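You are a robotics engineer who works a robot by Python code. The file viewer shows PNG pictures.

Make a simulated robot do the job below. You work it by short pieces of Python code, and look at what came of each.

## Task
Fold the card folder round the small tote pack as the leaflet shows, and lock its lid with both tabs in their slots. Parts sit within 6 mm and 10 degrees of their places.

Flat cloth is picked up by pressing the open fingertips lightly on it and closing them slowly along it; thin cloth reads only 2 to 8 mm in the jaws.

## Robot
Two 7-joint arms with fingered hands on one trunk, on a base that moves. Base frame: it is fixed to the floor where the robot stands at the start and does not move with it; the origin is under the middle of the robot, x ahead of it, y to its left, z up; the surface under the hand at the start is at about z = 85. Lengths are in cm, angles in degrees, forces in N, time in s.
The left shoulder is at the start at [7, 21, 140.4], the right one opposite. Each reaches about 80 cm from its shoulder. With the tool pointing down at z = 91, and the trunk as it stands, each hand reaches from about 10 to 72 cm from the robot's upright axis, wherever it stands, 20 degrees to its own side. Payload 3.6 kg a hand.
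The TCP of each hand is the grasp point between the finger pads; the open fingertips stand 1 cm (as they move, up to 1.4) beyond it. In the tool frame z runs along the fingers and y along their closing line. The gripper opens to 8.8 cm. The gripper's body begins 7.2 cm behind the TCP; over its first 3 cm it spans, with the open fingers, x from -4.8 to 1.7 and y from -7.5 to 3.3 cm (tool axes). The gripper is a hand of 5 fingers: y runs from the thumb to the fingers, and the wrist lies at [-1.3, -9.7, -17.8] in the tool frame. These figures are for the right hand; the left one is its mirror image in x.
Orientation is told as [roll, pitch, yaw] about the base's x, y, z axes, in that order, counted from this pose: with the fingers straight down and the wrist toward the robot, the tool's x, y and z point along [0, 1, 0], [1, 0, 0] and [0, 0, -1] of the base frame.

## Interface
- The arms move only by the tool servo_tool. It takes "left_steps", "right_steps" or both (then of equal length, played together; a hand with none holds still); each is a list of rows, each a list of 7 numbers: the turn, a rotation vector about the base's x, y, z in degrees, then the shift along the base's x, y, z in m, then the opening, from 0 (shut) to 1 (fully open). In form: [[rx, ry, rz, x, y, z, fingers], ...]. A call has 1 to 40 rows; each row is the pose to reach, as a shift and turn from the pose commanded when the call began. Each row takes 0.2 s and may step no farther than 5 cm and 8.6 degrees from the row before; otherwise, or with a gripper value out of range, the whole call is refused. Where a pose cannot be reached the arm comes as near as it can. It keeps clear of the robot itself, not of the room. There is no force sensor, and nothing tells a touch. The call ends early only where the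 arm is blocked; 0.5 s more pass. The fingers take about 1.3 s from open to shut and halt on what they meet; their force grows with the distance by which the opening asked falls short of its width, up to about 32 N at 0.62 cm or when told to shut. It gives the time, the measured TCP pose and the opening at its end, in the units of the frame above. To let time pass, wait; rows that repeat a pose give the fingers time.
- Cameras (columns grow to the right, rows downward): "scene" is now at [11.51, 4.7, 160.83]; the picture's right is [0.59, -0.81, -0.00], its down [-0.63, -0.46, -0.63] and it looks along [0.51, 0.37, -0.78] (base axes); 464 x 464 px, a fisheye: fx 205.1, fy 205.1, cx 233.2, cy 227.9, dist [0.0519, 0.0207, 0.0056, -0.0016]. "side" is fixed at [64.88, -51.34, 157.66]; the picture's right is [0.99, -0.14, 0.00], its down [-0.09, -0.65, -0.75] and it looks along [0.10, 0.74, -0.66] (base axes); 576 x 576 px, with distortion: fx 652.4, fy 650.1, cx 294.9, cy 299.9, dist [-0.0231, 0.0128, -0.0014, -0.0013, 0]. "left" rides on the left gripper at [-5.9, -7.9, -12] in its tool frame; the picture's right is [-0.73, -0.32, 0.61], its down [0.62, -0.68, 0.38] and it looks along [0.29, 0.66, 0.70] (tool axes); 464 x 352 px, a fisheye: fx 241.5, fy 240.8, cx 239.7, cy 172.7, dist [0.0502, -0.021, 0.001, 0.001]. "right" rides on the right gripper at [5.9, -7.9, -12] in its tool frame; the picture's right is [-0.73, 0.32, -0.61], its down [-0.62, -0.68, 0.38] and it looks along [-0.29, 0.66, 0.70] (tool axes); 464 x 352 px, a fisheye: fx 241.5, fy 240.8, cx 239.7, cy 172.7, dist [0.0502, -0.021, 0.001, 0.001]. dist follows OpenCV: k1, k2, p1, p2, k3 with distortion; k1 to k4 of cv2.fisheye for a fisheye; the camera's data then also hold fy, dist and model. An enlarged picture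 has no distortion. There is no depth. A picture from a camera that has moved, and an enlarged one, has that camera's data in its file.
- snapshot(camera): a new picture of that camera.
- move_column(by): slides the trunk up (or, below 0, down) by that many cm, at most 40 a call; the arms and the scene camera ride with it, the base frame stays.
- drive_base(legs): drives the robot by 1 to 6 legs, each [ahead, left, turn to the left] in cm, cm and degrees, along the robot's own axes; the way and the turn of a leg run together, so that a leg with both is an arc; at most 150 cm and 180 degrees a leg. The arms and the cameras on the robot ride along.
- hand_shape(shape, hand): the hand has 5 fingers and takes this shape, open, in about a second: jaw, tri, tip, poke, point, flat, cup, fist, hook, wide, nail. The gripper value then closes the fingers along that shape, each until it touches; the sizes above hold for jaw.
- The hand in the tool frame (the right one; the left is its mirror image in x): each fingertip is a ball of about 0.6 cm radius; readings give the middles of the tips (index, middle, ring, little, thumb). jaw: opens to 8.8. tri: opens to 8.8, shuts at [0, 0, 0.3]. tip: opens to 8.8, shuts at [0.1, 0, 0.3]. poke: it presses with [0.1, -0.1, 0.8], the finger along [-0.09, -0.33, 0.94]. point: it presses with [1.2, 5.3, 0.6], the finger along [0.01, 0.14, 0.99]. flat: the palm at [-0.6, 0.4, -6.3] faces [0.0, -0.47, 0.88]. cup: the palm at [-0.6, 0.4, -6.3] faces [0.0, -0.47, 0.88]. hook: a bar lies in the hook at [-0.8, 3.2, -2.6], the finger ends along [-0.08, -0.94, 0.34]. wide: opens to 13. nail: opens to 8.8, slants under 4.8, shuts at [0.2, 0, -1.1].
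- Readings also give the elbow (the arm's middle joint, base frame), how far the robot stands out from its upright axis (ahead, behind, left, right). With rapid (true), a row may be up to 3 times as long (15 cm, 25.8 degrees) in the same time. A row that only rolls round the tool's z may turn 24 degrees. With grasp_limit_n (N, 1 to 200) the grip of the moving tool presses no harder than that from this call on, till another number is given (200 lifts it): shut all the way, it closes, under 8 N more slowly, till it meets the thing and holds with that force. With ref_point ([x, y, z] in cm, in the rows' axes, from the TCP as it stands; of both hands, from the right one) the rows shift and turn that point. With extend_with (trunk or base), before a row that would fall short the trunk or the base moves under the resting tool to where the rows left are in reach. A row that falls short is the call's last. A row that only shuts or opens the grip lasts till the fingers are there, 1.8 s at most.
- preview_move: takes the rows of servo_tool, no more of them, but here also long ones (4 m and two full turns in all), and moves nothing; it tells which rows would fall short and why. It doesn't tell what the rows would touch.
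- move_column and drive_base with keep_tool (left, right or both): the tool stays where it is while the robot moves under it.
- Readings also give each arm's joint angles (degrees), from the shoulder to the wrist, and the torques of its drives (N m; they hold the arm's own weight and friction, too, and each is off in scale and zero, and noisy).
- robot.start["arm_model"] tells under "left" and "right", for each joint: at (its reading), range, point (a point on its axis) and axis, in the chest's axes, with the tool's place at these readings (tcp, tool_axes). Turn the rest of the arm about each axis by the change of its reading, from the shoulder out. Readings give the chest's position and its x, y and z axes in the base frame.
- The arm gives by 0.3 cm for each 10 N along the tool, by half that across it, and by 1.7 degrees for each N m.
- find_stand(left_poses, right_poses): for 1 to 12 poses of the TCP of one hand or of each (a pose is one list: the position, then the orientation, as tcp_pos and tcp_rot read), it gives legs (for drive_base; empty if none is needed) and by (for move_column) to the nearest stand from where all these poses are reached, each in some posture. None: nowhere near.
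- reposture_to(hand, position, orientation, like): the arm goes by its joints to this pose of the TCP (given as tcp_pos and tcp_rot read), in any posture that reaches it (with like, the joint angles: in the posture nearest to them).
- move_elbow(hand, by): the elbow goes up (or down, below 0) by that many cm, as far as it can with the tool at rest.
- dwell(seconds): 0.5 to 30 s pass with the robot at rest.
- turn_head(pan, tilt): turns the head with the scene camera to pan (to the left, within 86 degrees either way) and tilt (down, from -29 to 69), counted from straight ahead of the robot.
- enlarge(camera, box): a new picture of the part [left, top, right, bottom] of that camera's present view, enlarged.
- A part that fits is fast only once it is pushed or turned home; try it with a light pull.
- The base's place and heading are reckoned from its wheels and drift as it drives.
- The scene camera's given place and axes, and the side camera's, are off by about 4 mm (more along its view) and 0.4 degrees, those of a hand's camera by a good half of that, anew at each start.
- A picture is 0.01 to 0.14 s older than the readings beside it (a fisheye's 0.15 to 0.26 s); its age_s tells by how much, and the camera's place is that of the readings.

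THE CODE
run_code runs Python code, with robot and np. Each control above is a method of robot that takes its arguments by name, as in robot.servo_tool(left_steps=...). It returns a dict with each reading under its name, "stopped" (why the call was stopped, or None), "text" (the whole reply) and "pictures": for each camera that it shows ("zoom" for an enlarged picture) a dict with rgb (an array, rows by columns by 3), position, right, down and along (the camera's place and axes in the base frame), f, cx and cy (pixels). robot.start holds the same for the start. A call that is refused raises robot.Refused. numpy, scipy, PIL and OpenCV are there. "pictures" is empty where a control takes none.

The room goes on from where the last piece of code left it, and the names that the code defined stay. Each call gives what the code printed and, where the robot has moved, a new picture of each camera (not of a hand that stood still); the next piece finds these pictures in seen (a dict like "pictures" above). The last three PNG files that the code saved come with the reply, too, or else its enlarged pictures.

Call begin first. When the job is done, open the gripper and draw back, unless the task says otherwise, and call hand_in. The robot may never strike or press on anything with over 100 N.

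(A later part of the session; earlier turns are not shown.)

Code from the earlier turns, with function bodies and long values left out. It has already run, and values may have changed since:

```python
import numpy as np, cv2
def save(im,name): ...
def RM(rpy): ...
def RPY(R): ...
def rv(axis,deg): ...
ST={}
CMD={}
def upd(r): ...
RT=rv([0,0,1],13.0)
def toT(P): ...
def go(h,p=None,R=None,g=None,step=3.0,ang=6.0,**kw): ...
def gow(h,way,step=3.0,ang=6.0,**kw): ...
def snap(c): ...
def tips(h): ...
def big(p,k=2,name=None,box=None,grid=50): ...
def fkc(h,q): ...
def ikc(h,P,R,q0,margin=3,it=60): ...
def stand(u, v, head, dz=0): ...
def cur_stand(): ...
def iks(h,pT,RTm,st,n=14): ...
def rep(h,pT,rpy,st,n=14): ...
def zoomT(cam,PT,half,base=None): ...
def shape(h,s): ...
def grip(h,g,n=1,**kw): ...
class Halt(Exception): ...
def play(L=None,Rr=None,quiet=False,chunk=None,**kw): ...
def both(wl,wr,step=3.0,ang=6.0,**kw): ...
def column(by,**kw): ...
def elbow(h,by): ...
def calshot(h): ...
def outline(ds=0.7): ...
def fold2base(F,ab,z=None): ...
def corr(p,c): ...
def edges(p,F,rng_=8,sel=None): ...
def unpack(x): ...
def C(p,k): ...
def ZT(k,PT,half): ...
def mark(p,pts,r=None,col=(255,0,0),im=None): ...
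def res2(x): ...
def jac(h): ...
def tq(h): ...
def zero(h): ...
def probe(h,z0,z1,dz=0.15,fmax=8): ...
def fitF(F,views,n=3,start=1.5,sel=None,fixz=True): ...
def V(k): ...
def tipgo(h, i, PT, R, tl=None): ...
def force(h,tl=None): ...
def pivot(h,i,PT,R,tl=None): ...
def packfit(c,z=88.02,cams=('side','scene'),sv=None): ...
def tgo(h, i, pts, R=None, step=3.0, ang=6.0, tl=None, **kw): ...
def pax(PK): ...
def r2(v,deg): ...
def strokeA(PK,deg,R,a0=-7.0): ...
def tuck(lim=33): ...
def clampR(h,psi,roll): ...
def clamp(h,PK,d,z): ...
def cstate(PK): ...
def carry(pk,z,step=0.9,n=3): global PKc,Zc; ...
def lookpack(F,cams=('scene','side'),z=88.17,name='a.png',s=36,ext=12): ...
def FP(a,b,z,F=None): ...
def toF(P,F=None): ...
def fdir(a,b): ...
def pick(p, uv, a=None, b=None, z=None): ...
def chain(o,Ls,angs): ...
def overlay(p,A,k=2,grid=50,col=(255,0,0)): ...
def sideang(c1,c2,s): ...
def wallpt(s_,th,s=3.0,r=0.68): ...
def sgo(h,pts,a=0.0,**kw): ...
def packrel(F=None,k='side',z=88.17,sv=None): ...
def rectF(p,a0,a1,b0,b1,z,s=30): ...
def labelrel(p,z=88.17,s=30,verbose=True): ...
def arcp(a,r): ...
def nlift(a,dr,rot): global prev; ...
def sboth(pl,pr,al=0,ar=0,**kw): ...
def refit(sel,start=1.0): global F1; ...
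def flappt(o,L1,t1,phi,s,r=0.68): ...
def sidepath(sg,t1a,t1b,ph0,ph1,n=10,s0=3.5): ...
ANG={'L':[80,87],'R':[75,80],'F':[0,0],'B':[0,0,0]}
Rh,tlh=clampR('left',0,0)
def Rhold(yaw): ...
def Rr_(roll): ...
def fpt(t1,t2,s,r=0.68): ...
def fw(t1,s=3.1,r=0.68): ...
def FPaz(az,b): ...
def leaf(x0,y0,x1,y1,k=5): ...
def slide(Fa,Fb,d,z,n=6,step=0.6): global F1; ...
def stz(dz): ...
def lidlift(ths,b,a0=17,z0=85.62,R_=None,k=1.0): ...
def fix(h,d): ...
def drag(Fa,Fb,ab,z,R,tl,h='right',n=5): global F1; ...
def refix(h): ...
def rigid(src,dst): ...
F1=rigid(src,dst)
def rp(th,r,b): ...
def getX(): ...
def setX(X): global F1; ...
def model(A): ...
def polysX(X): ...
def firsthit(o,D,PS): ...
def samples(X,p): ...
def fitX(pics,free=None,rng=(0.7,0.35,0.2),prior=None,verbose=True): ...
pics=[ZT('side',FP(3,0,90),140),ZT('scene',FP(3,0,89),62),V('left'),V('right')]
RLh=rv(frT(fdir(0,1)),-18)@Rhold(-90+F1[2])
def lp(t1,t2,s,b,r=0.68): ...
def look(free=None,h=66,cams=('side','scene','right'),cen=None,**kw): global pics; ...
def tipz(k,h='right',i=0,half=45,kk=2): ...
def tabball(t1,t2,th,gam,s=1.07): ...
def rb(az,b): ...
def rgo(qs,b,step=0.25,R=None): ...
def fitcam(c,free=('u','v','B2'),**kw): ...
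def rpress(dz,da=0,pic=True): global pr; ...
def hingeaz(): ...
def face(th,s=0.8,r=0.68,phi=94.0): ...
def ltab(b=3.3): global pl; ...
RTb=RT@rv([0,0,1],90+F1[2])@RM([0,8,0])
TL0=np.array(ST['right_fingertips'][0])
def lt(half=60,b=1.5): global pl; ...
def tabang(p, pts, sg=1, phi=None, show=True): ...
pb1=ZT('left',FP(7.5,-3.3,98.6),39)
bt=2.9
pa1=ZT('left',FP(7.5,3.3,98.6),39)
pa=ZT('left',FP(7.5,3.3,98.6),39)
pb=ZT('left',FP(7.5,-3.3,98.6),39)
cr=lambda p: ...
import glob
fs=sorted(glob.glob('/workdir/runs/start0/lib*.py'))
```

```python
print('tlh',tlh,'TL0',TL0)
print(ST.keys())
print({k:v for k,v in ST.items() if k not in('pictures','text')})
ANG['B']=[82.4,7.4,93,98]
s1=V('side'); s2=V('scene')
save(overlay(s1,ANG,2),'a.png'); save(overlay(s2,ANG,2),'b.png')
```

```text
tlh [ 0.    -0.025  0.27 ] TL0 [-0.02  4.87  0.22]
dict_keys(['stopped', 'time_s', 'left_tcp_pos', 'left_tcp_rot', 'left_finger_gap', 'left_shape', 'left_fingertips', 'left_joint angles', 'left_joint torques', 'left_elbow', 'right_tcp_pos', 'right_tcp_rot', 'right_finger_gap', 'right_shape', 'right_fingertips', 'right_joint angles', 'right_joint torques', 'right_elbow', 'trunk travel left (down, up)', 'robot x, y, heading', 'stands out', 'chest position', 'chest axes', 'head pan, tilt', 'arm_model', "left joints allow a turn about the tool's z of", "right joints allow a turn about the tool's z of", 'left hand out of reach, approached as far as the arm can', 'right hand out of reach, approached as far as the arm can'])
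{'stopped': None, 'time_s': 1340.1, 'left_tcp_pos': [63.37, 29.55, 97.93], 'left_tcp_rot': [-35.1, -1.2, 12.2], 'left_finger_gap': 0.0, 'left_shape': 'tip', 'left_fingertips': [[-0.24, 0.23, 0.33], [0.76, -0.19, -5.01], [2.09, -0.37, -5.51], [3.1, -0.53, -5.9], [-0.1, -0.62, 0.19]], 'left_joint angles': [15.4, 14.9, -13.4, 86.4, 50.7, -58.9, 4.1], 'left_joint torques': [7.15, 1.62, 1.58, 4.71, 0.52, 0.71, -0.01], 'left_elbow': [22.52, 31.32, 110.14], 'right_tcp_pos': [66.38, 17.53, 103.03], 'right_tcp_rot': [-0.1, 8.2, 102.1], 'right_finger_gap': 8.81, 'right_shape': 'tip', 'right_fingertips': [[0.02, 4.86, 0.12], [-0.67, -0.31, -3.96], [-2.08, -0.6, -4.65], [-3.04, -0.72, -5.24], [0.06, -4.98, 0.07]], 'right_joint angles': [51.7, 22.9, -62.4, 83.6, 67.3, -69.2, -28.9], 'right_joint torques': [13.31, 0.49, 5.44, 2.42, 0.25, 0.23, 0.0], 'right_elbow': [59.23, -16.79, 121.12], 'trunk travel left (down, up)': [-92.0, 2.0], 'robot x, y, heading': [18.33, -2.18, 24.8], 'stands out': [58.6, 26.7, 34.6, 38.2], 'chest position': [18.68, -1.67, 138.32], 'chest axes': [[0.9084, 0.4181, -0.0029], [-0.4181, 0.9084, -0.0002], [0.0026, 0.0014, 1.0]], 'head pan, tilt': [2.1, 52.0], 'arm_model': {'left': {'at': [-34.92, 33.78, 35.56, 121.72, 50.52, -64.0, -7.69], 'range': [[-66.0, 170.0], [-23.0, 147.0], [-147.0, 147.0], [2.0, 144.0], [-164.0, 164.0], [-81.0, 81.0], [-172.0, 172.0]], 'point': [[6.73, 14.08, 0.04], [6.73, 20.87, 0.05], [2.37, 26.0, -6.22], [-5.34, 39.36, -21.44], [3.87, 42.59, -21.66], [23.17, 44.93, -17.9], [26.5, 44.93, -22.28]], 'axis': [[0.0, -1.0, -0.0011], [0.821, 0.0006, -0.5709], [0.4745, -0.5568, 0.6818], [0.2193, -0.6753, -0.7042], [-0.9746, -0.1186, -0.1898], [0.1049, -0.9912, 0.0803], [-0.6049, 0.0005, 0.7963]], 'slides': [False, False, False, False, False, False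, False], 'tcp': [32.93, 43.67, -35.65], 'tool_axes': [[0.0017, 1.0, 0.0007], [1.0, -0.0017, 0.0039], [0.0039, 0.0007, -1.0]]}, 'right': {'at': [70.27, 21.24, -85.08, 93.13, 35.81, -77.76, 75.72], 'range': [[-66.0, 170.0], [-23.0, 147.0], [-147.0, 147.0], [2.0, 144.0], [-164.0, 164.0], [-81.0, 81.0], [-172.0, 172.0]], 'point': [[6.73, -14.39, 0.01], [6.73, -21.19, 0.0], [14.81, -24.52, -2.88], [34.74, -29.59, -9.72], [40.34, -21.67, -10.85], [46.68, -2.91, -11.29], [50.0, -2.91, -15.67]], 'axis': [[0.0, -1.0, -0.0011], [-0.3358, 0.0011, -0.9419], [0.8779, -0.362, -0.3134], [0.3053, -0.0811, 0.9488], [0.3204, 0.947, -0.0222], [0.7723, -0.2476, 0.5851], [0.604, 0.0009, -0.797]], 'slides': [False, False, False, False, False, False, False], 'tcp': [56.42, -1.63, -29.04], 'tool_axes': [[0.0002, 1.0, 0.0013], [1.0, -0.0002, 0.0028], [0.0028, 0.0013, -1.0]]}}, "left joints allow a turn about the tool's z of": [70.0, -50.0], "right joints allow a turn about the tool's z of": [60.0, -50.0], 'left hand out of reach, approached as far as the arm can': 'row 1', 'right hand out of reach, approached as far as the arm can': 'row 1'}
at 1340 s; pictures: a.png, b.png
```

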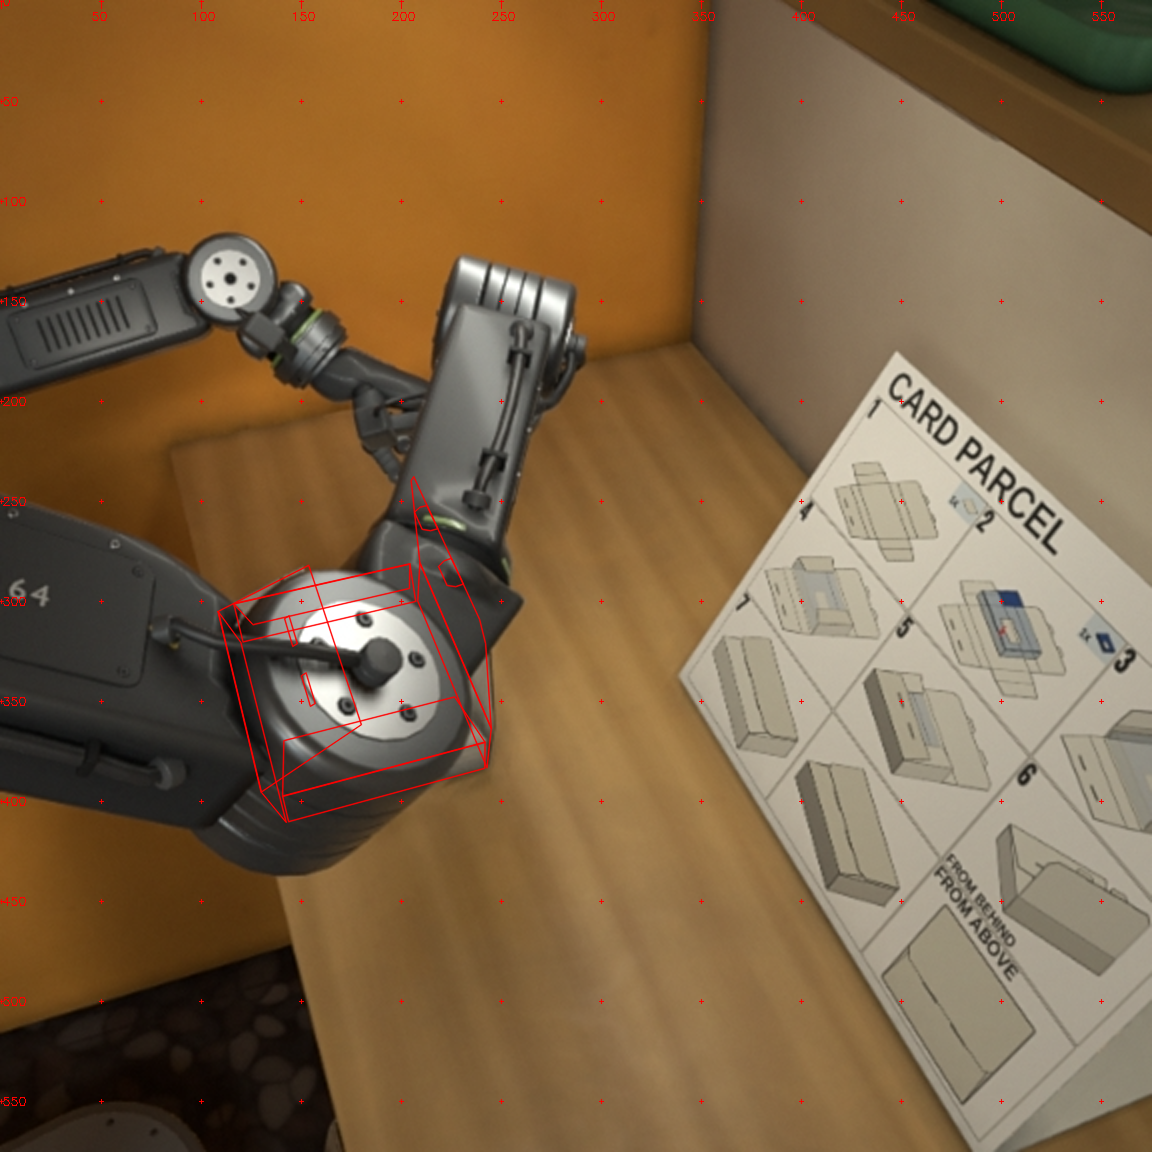

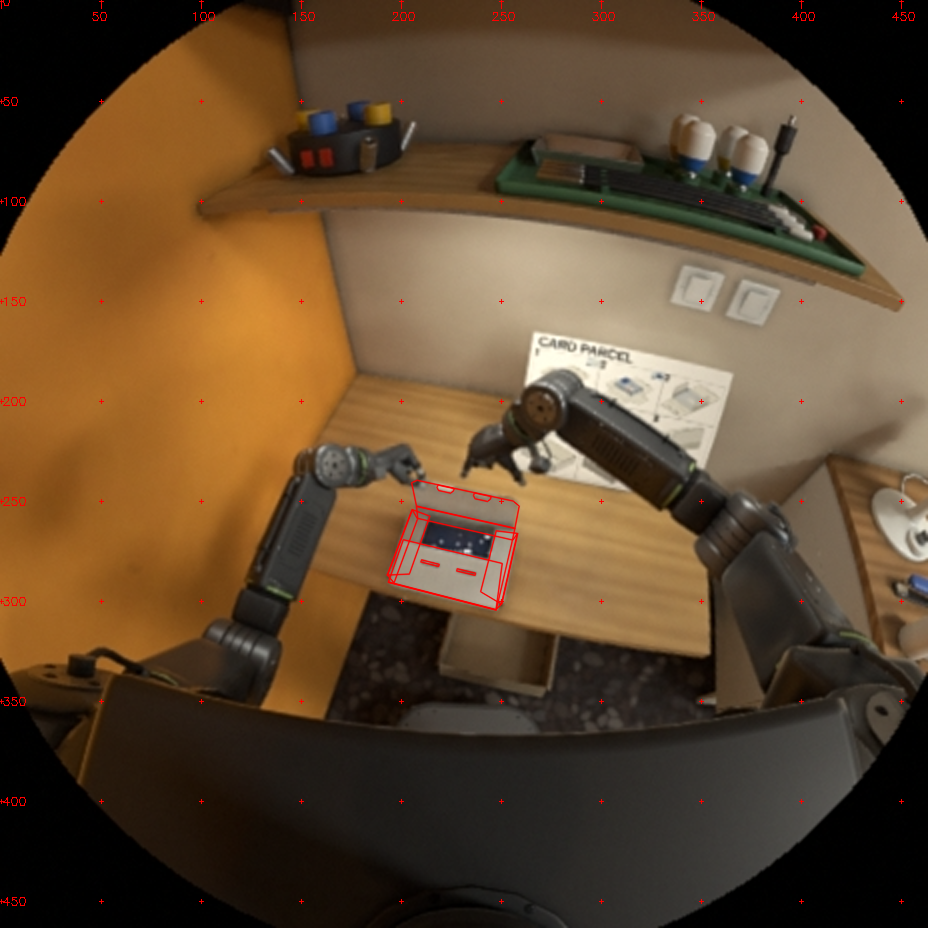

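```python
def Rg(yaw,lean,side=0): return RT@rv([0,0,1],F1[2])@rv([0,1,0],-lean)@rv([1,0,0],side)@RM([0,0,yaw])
st=cur_stand()
for h,p,R in [('left',FP(8.8,0,96),Rg(-90,-10)),('left',FP(8.8,0,96),Rg(-90,0)),('left',FP(1,0,91),Rg(-90,-10)),('left',FP(8.1,0,88.3),Rg(-90,-5)),('left',FP(8.1,0,88.3),Rg(-90,5)),
              ('right',FP(-5.5,0,89.7),Rg(90,25)),('right',FP(-8.1,0,88.3),Rg(90,25)),('right',FP(-8.1,0,88.3),Rg(90,35)),('right',FP(-3.2,0,89),Rg(0,9)),('right',FP(-3.2,0,94),Rg(0,9))]:
    rep(h,p,RT.T@R,st)
print(np.round(RPY(RT.T@RLh),1), np.round(RPY(RT.T@Rg(-90,18)),1))
print(toF(toT(CMD['left'][0])),toF(toT(CMD['right'][0])))
```

```text
left [68.8  7.  96. ] [-10.   0. -91.] 12 elbow [ 46.  22. 122.] [ 47.  23. 125.] q [ 56.   5. -62.  36.  90. -78. -82.] [ 64.   7. -89.  36. 117. -70. -84.]
left [68.8  7.  96. ] [  0.   0. -91.] 13 elbow [ 42.  23. 118.] [ 46.  28. 126.] q [ 45.   9. -45.  55.  71. -78. -79.] [ 66.  17. -97.  55. 119. -54. -82.]
left [61.   7.1 91. ] [-10.   0. -91.] 10 elbow [ 38.  25. 115.] [ 44.  29. 123.] q [  37.   14.  -50.   62. -104.   78.  106.] [  61.   21. -100.   62.  119.  -54.  -77.]
left [68.1  7.  88.3] [ -5.   0. -91.] NO 0.2
left [68.1  7.  88.3] [  5.   0. -91.] 13 elbow [ 41.  21. 116.] [ 44.  25. 121.] q [ 39.   4. -38.  44.  65. -69. -94.] [ 56.  12. -90.  44. 114. -49. -94.]
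right [54.5  7.2 89.7] [-25.   0.  89.] 9 elbow [ 45. -31. 113.] [ 22. -15. 110.] q [ 28.  22. -80.  98.   6. -45.   1.] [-15. -20. -16.  98.   7. -54. -84.]
right [51.9  7.3 88.3] [-25.   0.  89.] 13 elbow [ 42. -31. 111.] [ 21. -18. 109.] q [ 23.  21. -78.  98.   1. -45.  -0.] [-17. -15. -22.  98.   7. -50. -77.]
right [51.9  7.3 88.3] [-35.   0.  89.] 11 elbow [ 36. -30. 109.] [ 18. -16. 111.] q [  9.  17. -67.  97. -14. -43. -10.] [-23. -19. -19.  97.   6. -39. -92.]
right [56.8  7.2 89. ] [-0. -9. -1.] 12 elbow [ 33. -20. 108.] [ 24. -14. 110.] q [  6.  -3. -54.  84. -41. -73.  74.] [-10. -20. -30.  84. -59. -55.  57.]
right [56.8  7.2 94. ] [-0. -9. -1.] 14 elbow [ 30. -19. 108.] [ 54.  -9. 133.] q [  1.  -6. -49.  94. -44. -77.  62.] [  84.  -17. -144.   94. -136.   77.  -28.]
[ 18.   -0.4 -89.6] [ 18.    0.  -90.8]
[ 8.20358924  7.48143571 97.84569369] [  8.48        -4.79198741 102.89563198]
at 1340 s; pictures: none, as the robot has not moved
```

```python
go('left',None,None,1.0,grasp_limit_n=200)
P=toT(CMD['left'][0]); go('left',P+[0,3,8],None,1.0)
P=toT(CMD['right'][0]); go('right',P+[0,-3,5],None,1.0)
gow('right',[(FP(-6,-8,108),Rg(90,10),1.0),(FP(-11,-3,103),Rg(90,25),1.0)])
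elbow('right',-10)
look(cams=('side','scene','right'))
save(overlay(pics[0],ANG,2),'a.png'); save(overlay(pics[1],ANG,2),'b.png'); save(overlay(pics[2],ANG,2),'c.png')
```

```text
left T [68.39 14.55 97.95] err [0.06 0.04 0.1 ] 0.1deg gap 8.8 elbowT [ 28.9  24.7 110.5] q [15.4, 14.9, -13.4, 86.4, 50.8, -58.9, 4.1]
left T [ 68.16  17.39 105.83] err [-0.16 -0.12 -0.02] 0.2deg gap 8.8 elbowT [ 29.9  28.5 111.8] q [19.1, 21.0, -11.7, 96.2, 53.8, -68.4, 12.4]
right T [ 68.76  -0.94 107.89] err [ 0.34 -0.18 -0.01] 0.6deg gap 8.81 elbowT [ 55.4 -33.3 125.3] q [59.8, 31.2, -67.8, 91.8, 75.9, -69.0, -24.8]
right T [ 49.33   3.94 103.17] err [ 0.36 -0.37  0.17] 0.5deg gap 8.81 elbowT [ 47.9 -34.2 115.7] q [36.8, 29.5, -83.5, 130.8, 9.5, -71.3, 9.3]
right T [ 49.33   3.98 103.14] err [ 0.36 -0.34  0.14] 0.5deg gap 8.81 elbowT [ 33.  -30.7 108.7] q [2.9, 16.2, -51.8, 130.4, 5.6, -75.9, -27.4]
{'u': 59.76, 'v': 6.88, 'yaw': 0.45, 'L1': 77.96, 'L2': 89.28, 'R1': 78.86, 'R2': 85.11, 'F1': 73.96, 'F2': 82.17, 'B1': 82.72, 'B2': 4.7, 'TL': 93.0, 'TR': 98.0} n [145, 100, 105] med 0.037
at 1348 s; pictures: scene, right, left, side, a.png, b.png, c.png
```

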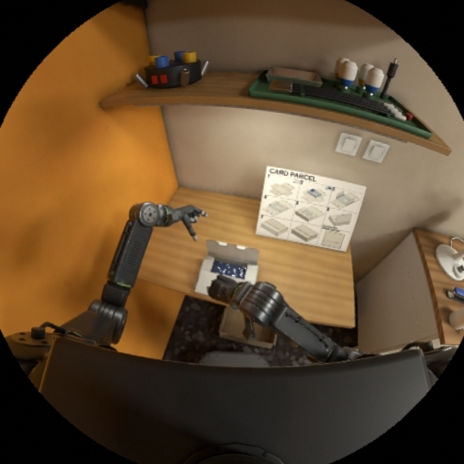

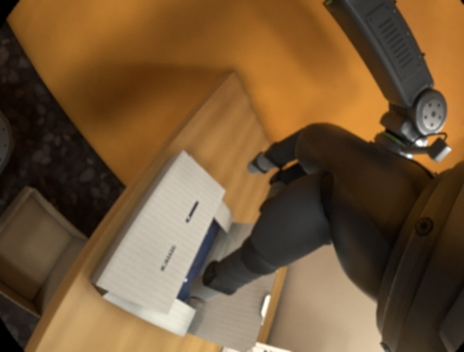

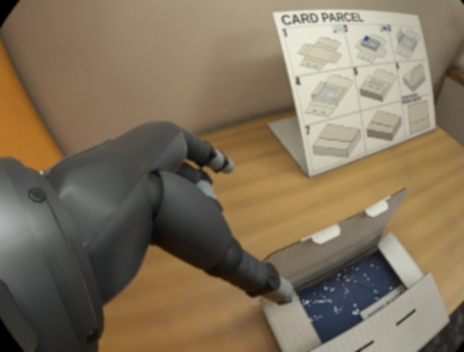

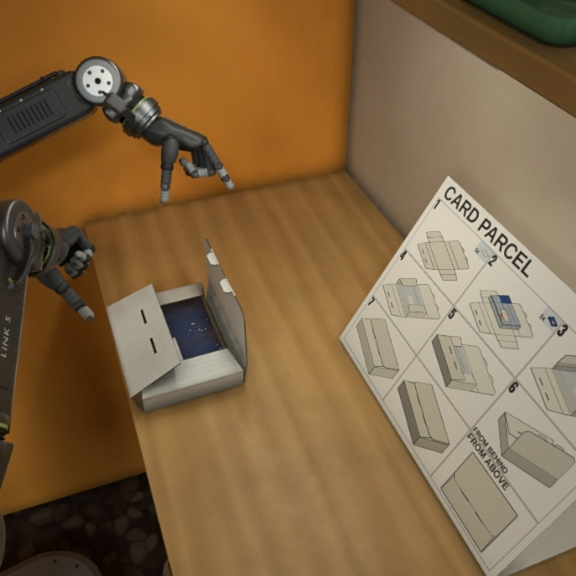

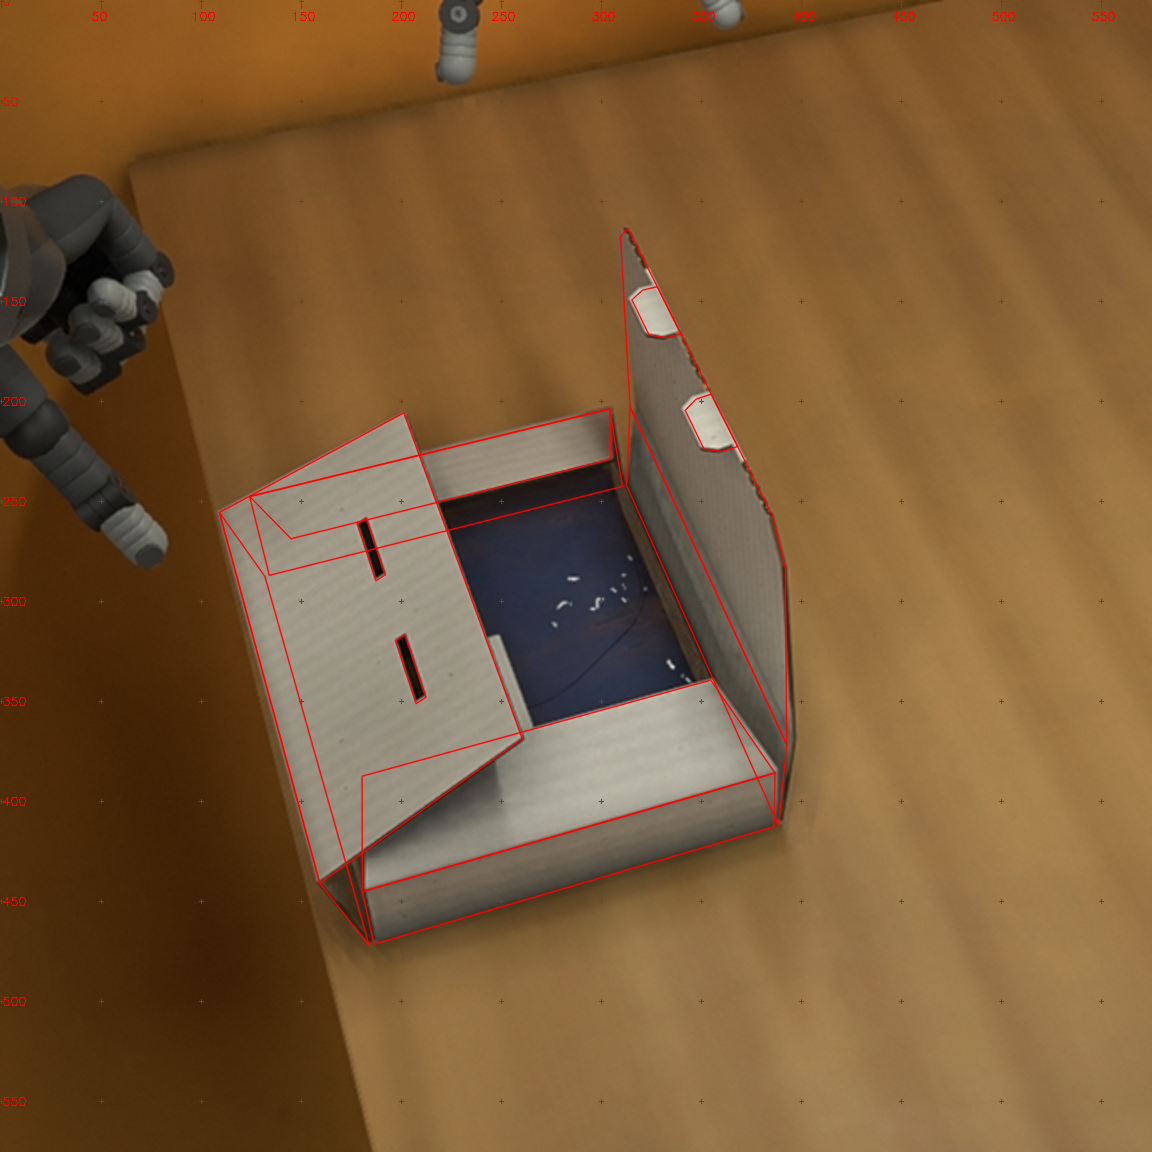

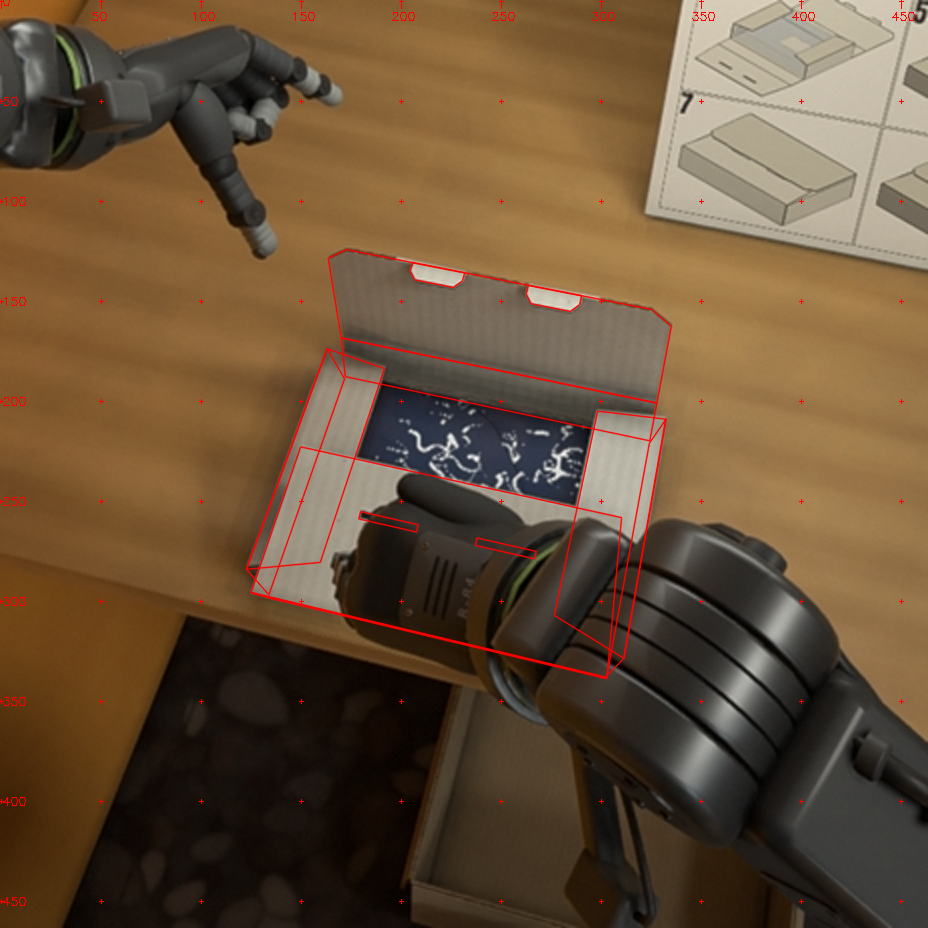

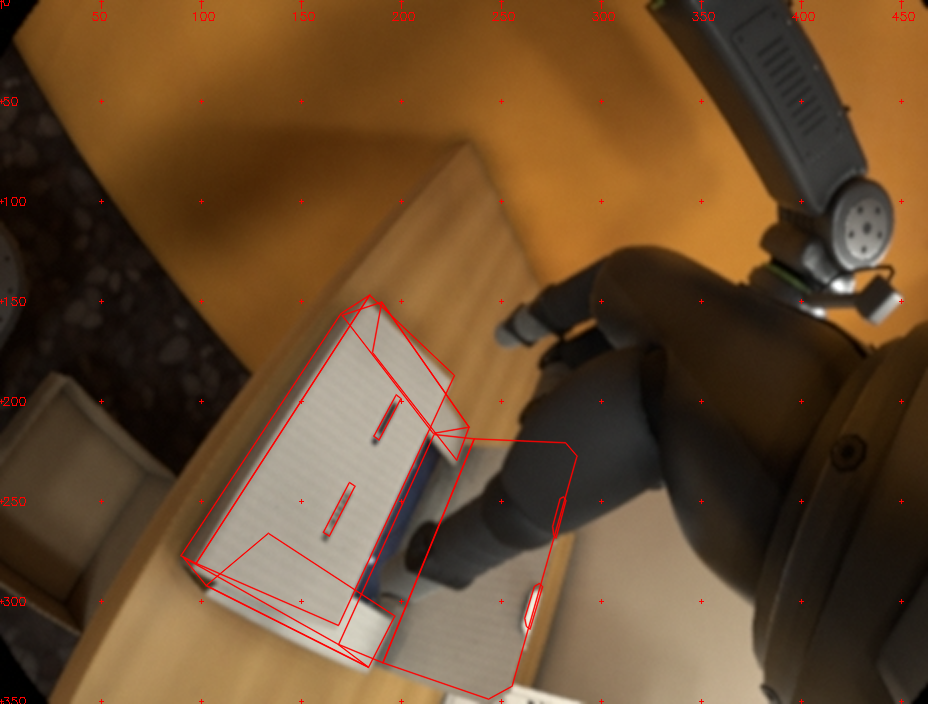

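```python
pz=ZT('side',FP(7.9,0,98.3),26)
save(big(pz,2,grid=50),'a.png'); save(overlay(pz,ANG,2),'b.png')
print(pz['rgb'].shape)
```

```text
(576, 576, 3)
at 1348 s; pictures: a.png, b.png
```

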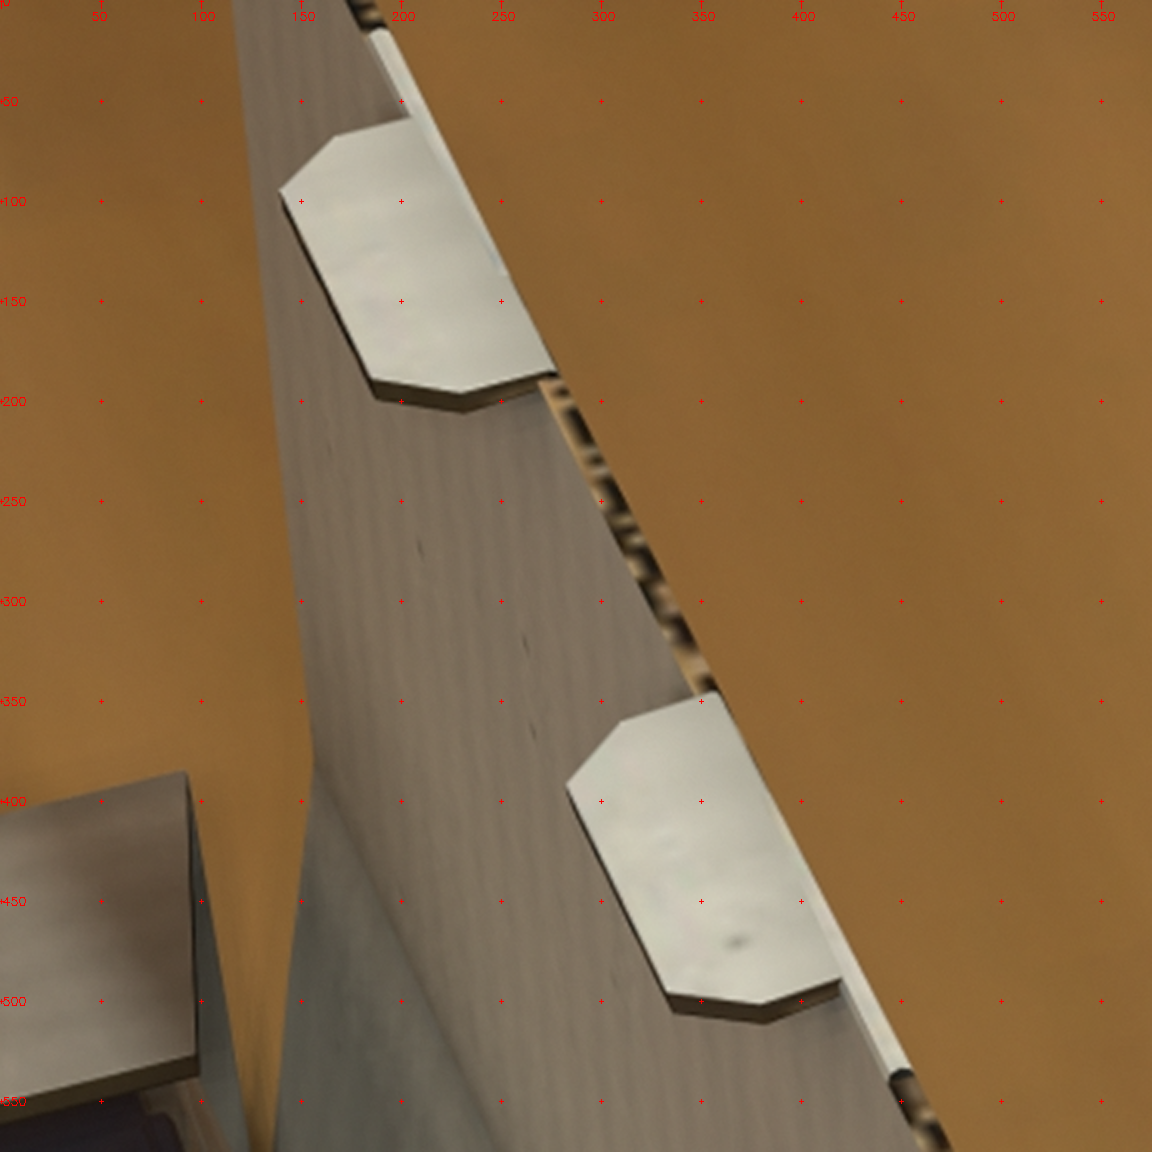

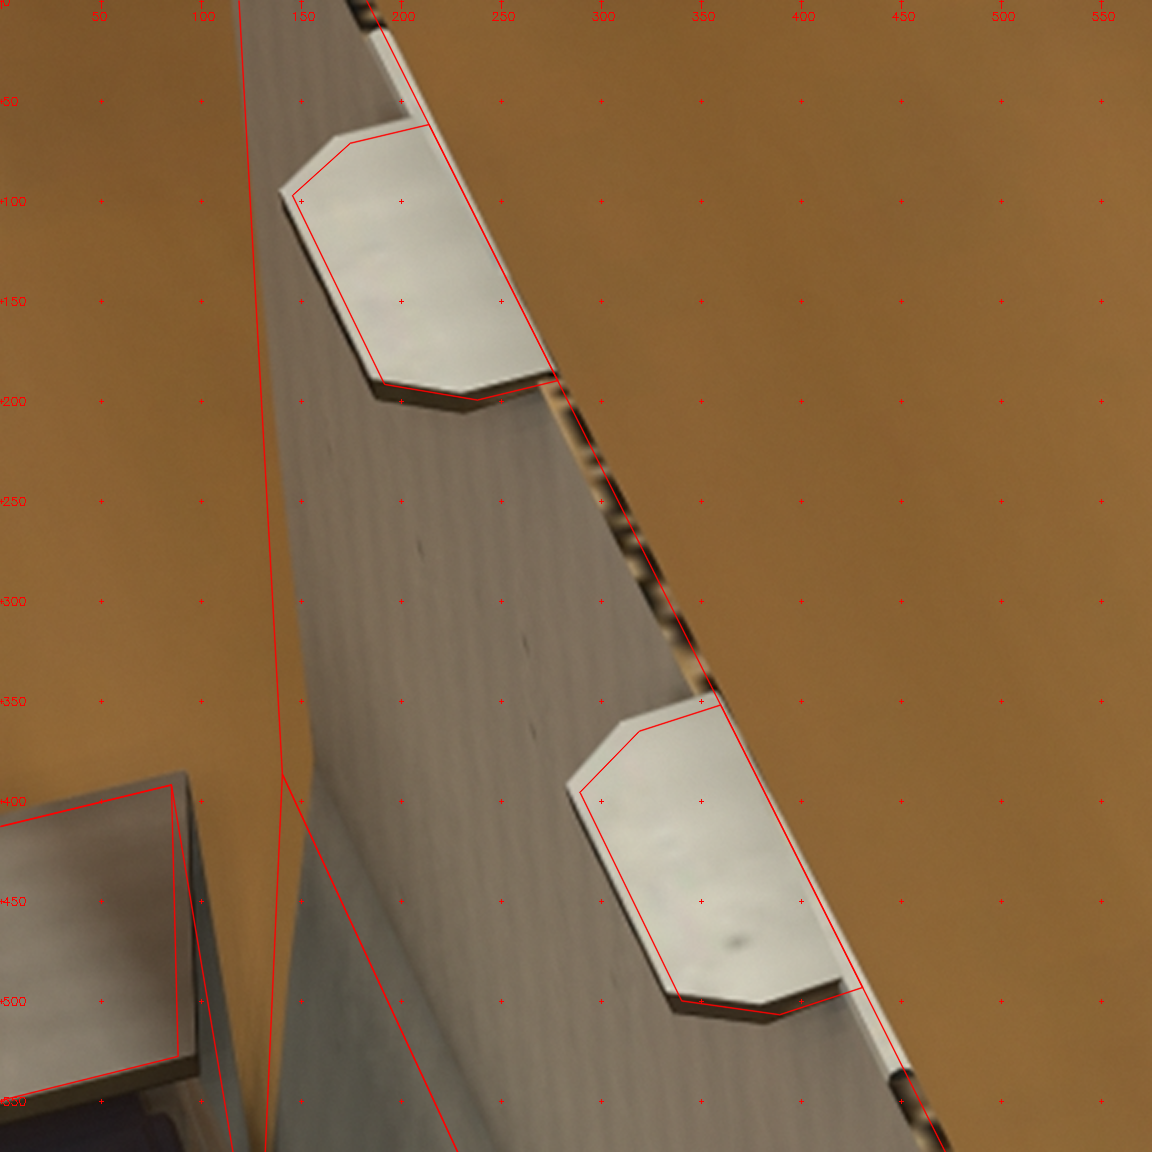

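```python
RL2=Rg(-90,-5); RR2=Rg(90,33)
gow('left',[(FP(10,7,109),None,1.0),(FP(11,0,108),RL2,1.0)])
column(-5); refix('left'); refix('right')
gow('right',[(FP(-7,0,97),RR2,1.0),(FP(-5.3,0,93),RR2,1.0)])
gow('left',[(FP(10.5,0,101),RL2,1.0),(FP(10.2,0,96.3),RL2,1.0)])
for h in('left','right'): print(h,np.round([toF(t) for t in tips(h)[[0,4]]],2))
```

```text
left T [ 70.86   7.15 108.01] err [0.1  0.19 0.01] 0.5deg gap 8.8 elbowT [ 46.7  28.6 128.9] q [71.1, 18.0, -78.9, 59.7, 108.1, -72.5, -66.0]
chest [18.57, -1.89, 133.38] None
left T [ 70.87   7.   103.16] err [0.11 0.03 0.16] 0.5deg gap 8.8 elbowT [ 46.7  28.  123.9] q [70.8, 17.9, -78.5, 59.7, 107.7, -72.6, -65.9]
right T [49.28  4.04 98.22] err [ 0.31 -0.28  0.22] 0.5deg gap 8.81 elbowT [ 33.  -31.  103.4] q [2.7, 16.2, -51.8, 130.6, 5.4, -75.9, -27.5]
fixed right [ 0.31 -0.28  0.22]
right T [54.47  6.95 92.97] err [ 0.01  0.11 -0.03] 0.7deg gap 8.81 elbowT [ 34.9 -29.6 103.6] q [6.7, 14.6, -53.5, 114.0, 1.5, -59.8, -30.4]
left T [69.85  7.11 96.24] err [-0.11  0.15 -0.06] 0.5deg gap 8.8 elbowT [ 45.7  26.9 120.7] q [64.0, 15.8, -78.4, 54.0, 105.3, -68.9, -72.5]
left [[10.   -4.76 96.04]
 [10.12  5.12 96.17]]
right [[-5.26  5.   92.83]
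 [-5.42 -4.89 92.89]]
at 1357 s; pictures: scene, right, left, side
```

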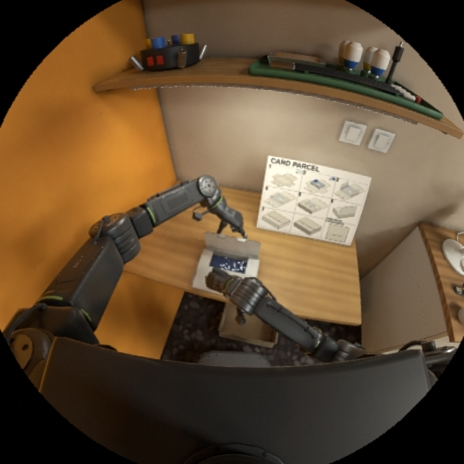

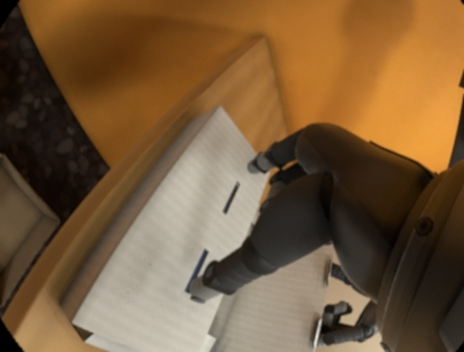

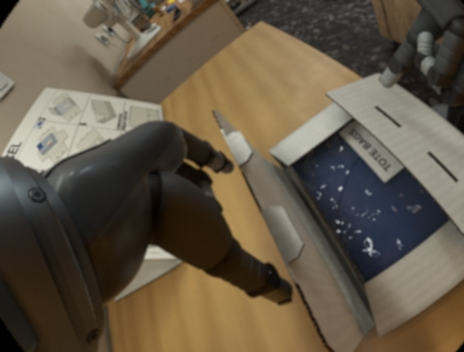

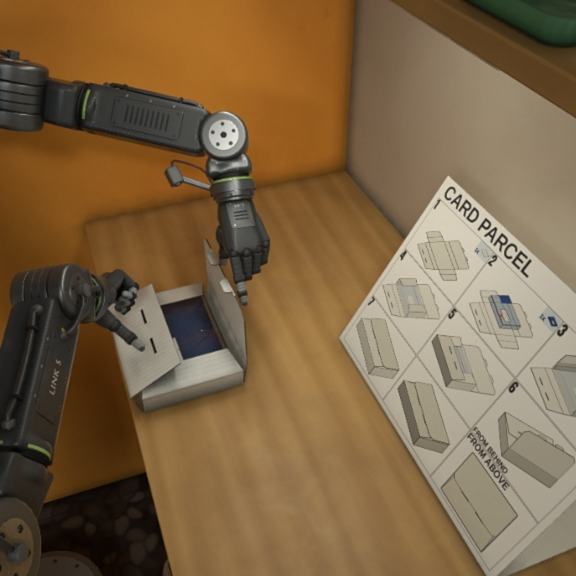

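```python
TM=np.array([0,-0.06,0.12])   # middle of index and thumb tips
def mid(h,pts,R,**kw): return tgo(h,0,pts,R,tl=TM,**kw)
zero('right')
mid('right',[FP(-5.5,0,91.3)],RR2,step=1.0)
mid('right',[FP(-5.1,0,90.2),FP(-4.9,0,89.35)],RR2,step=0.4)
print(force('right',TM))
for h in('left','right'): print(h,np.round([toF(t) for t in tips(h)[[0,4]]],2))
ANG['F']=[76,100]
look(cams=('side','scene'))
save(overlay(pics[0],ANG,2),'a.png')
```

```text
right T [54.22  6.75 91.21] err [ 0.02 -0.15 -0.19] 0.7deg gap 8.81 elbowT [ 34.4 -30.1 103.5] q [5.6, 14.8, -53.9, 111.5, 0.3, -56.5, -30.1]
right T [54.7   6.86 89.58] err [-0.1  -0.04  0.13] 0.4deg gap 8.17 elbowT [ 34.5 -29.7 103.5] q [5.8, 14.7, -53.9, 107.6, 0.6, -52.6, -30.1]
[ 0.5  0.2 -4. ]
left [[ 9.99 -4.77 96.07]
 [10.09  5.12 96.2 ]]
right [[-4.85  5.03 89.5 ]
 [-5.01 -5.09 89.53]]
{'u': 60.02, 'v': 6.96, 'yaw': 0.36, 'L1': 79.34, 'L2': 100.45, 'R1': 78.68, 'R2': 101.17, 'F1': 70.92, 'F2': 106.65, 'B1': 83.46, 'B2': 5.88, 'TL': 93.0, 'TR': 98.0} n [118, 111] med 0.015
at 1360 s; pictures: scene, right, side, a.png
```

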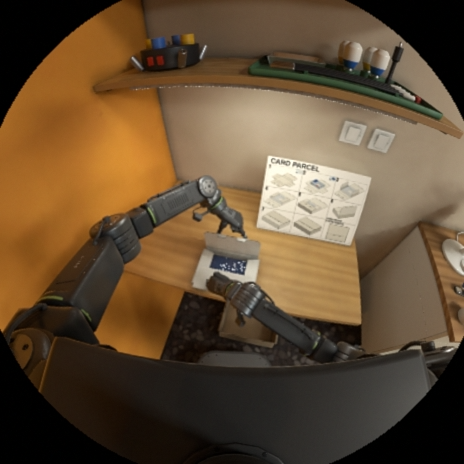

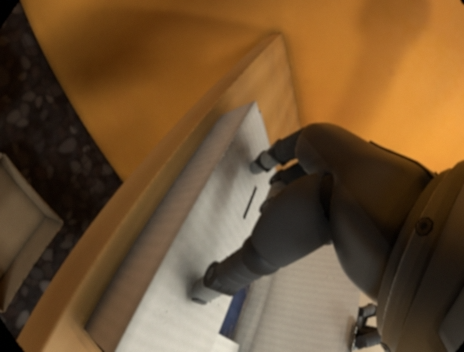

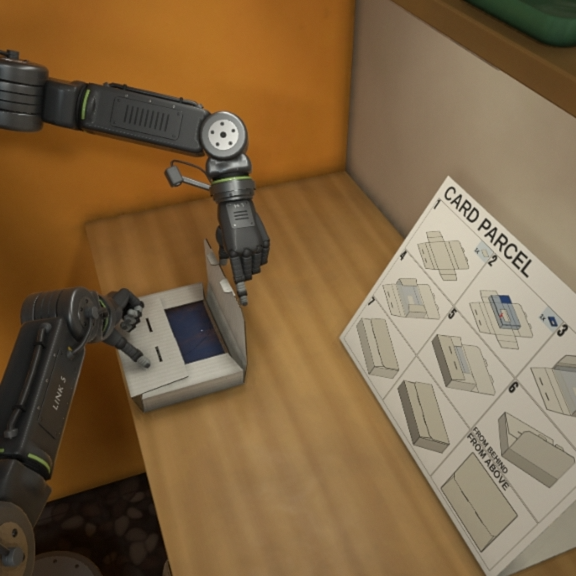

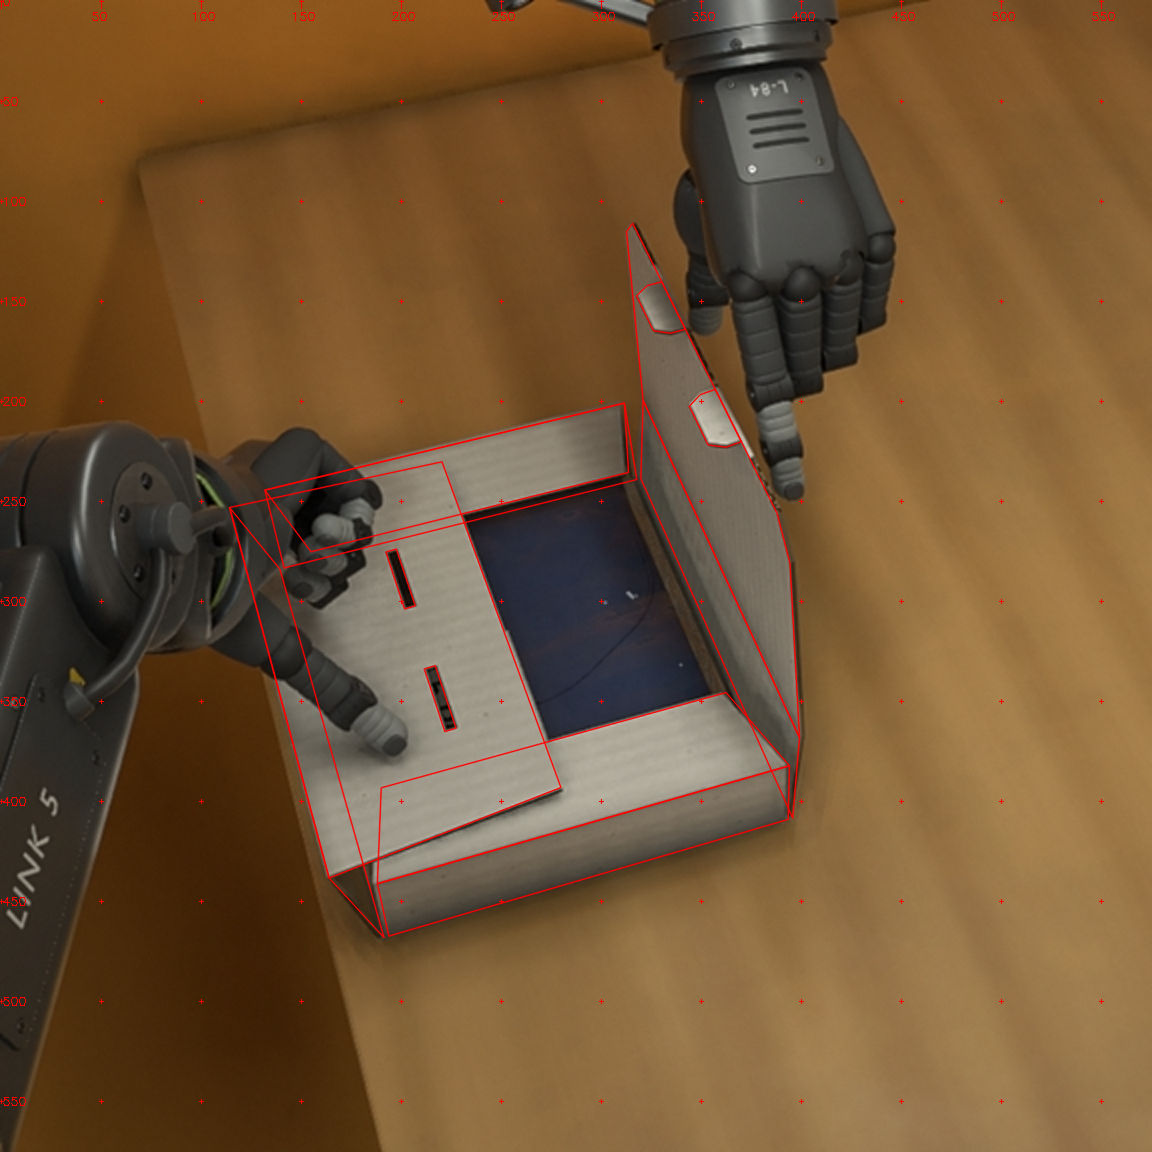

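```python
print(np.round(toF(lp(83,6,7,0)),2),np.round(toF(lp(92,78,7,0)),2))
pts=[lp(83,6,7,0),lp(88,8,7,0),lp(90,12,7,0)]+[lp(90,t,7,0) for t in range(18,55,6)]
mid('left',pts,RL2,step=0.8)
for h in('left','right'): print(h,np.round([toF(t) for t in tips(h)[[0,4]]],2))
ANG['B']=[90,54,93,97]
look(cams=('side','scene'))
save(overlay(pics[0],ANG,2),'a.png')
```

```text
[ 8.67  0.   96.14] [ 0.45  0.   91.06]
left T [62.06  7.13 94.18] err [-0.07  0.22  0.22] 0.3deg gap 8.8 elbowT [ 41.6  33.4 119.1] q [59.4, 28.9, -82.8, 79.8, 100.7, -60.1, -61.3]
left [[ 1.89 -4.85 94.05]
 [ 2.1   5.13 94.13]]
right [[-5.06  4.51 89.2 ]
 [-5.22 -4.68 89.4 ]]
{'u': 59.84, 'v': 6.91, 'yaw': 0.44, 'L1': 78.85, 'L2': 99.81, 'R1': 78.88, 'R2': 103.5, 'F1': 72.9, 'F2': 106.4, 'B1': 93.33, 'B2': 48.07, 'TL': 93.0, 'TR': 83.19} n [64, 90] med 0.011
at 1364 s; pictures: scene, right, left, side, a.png
```

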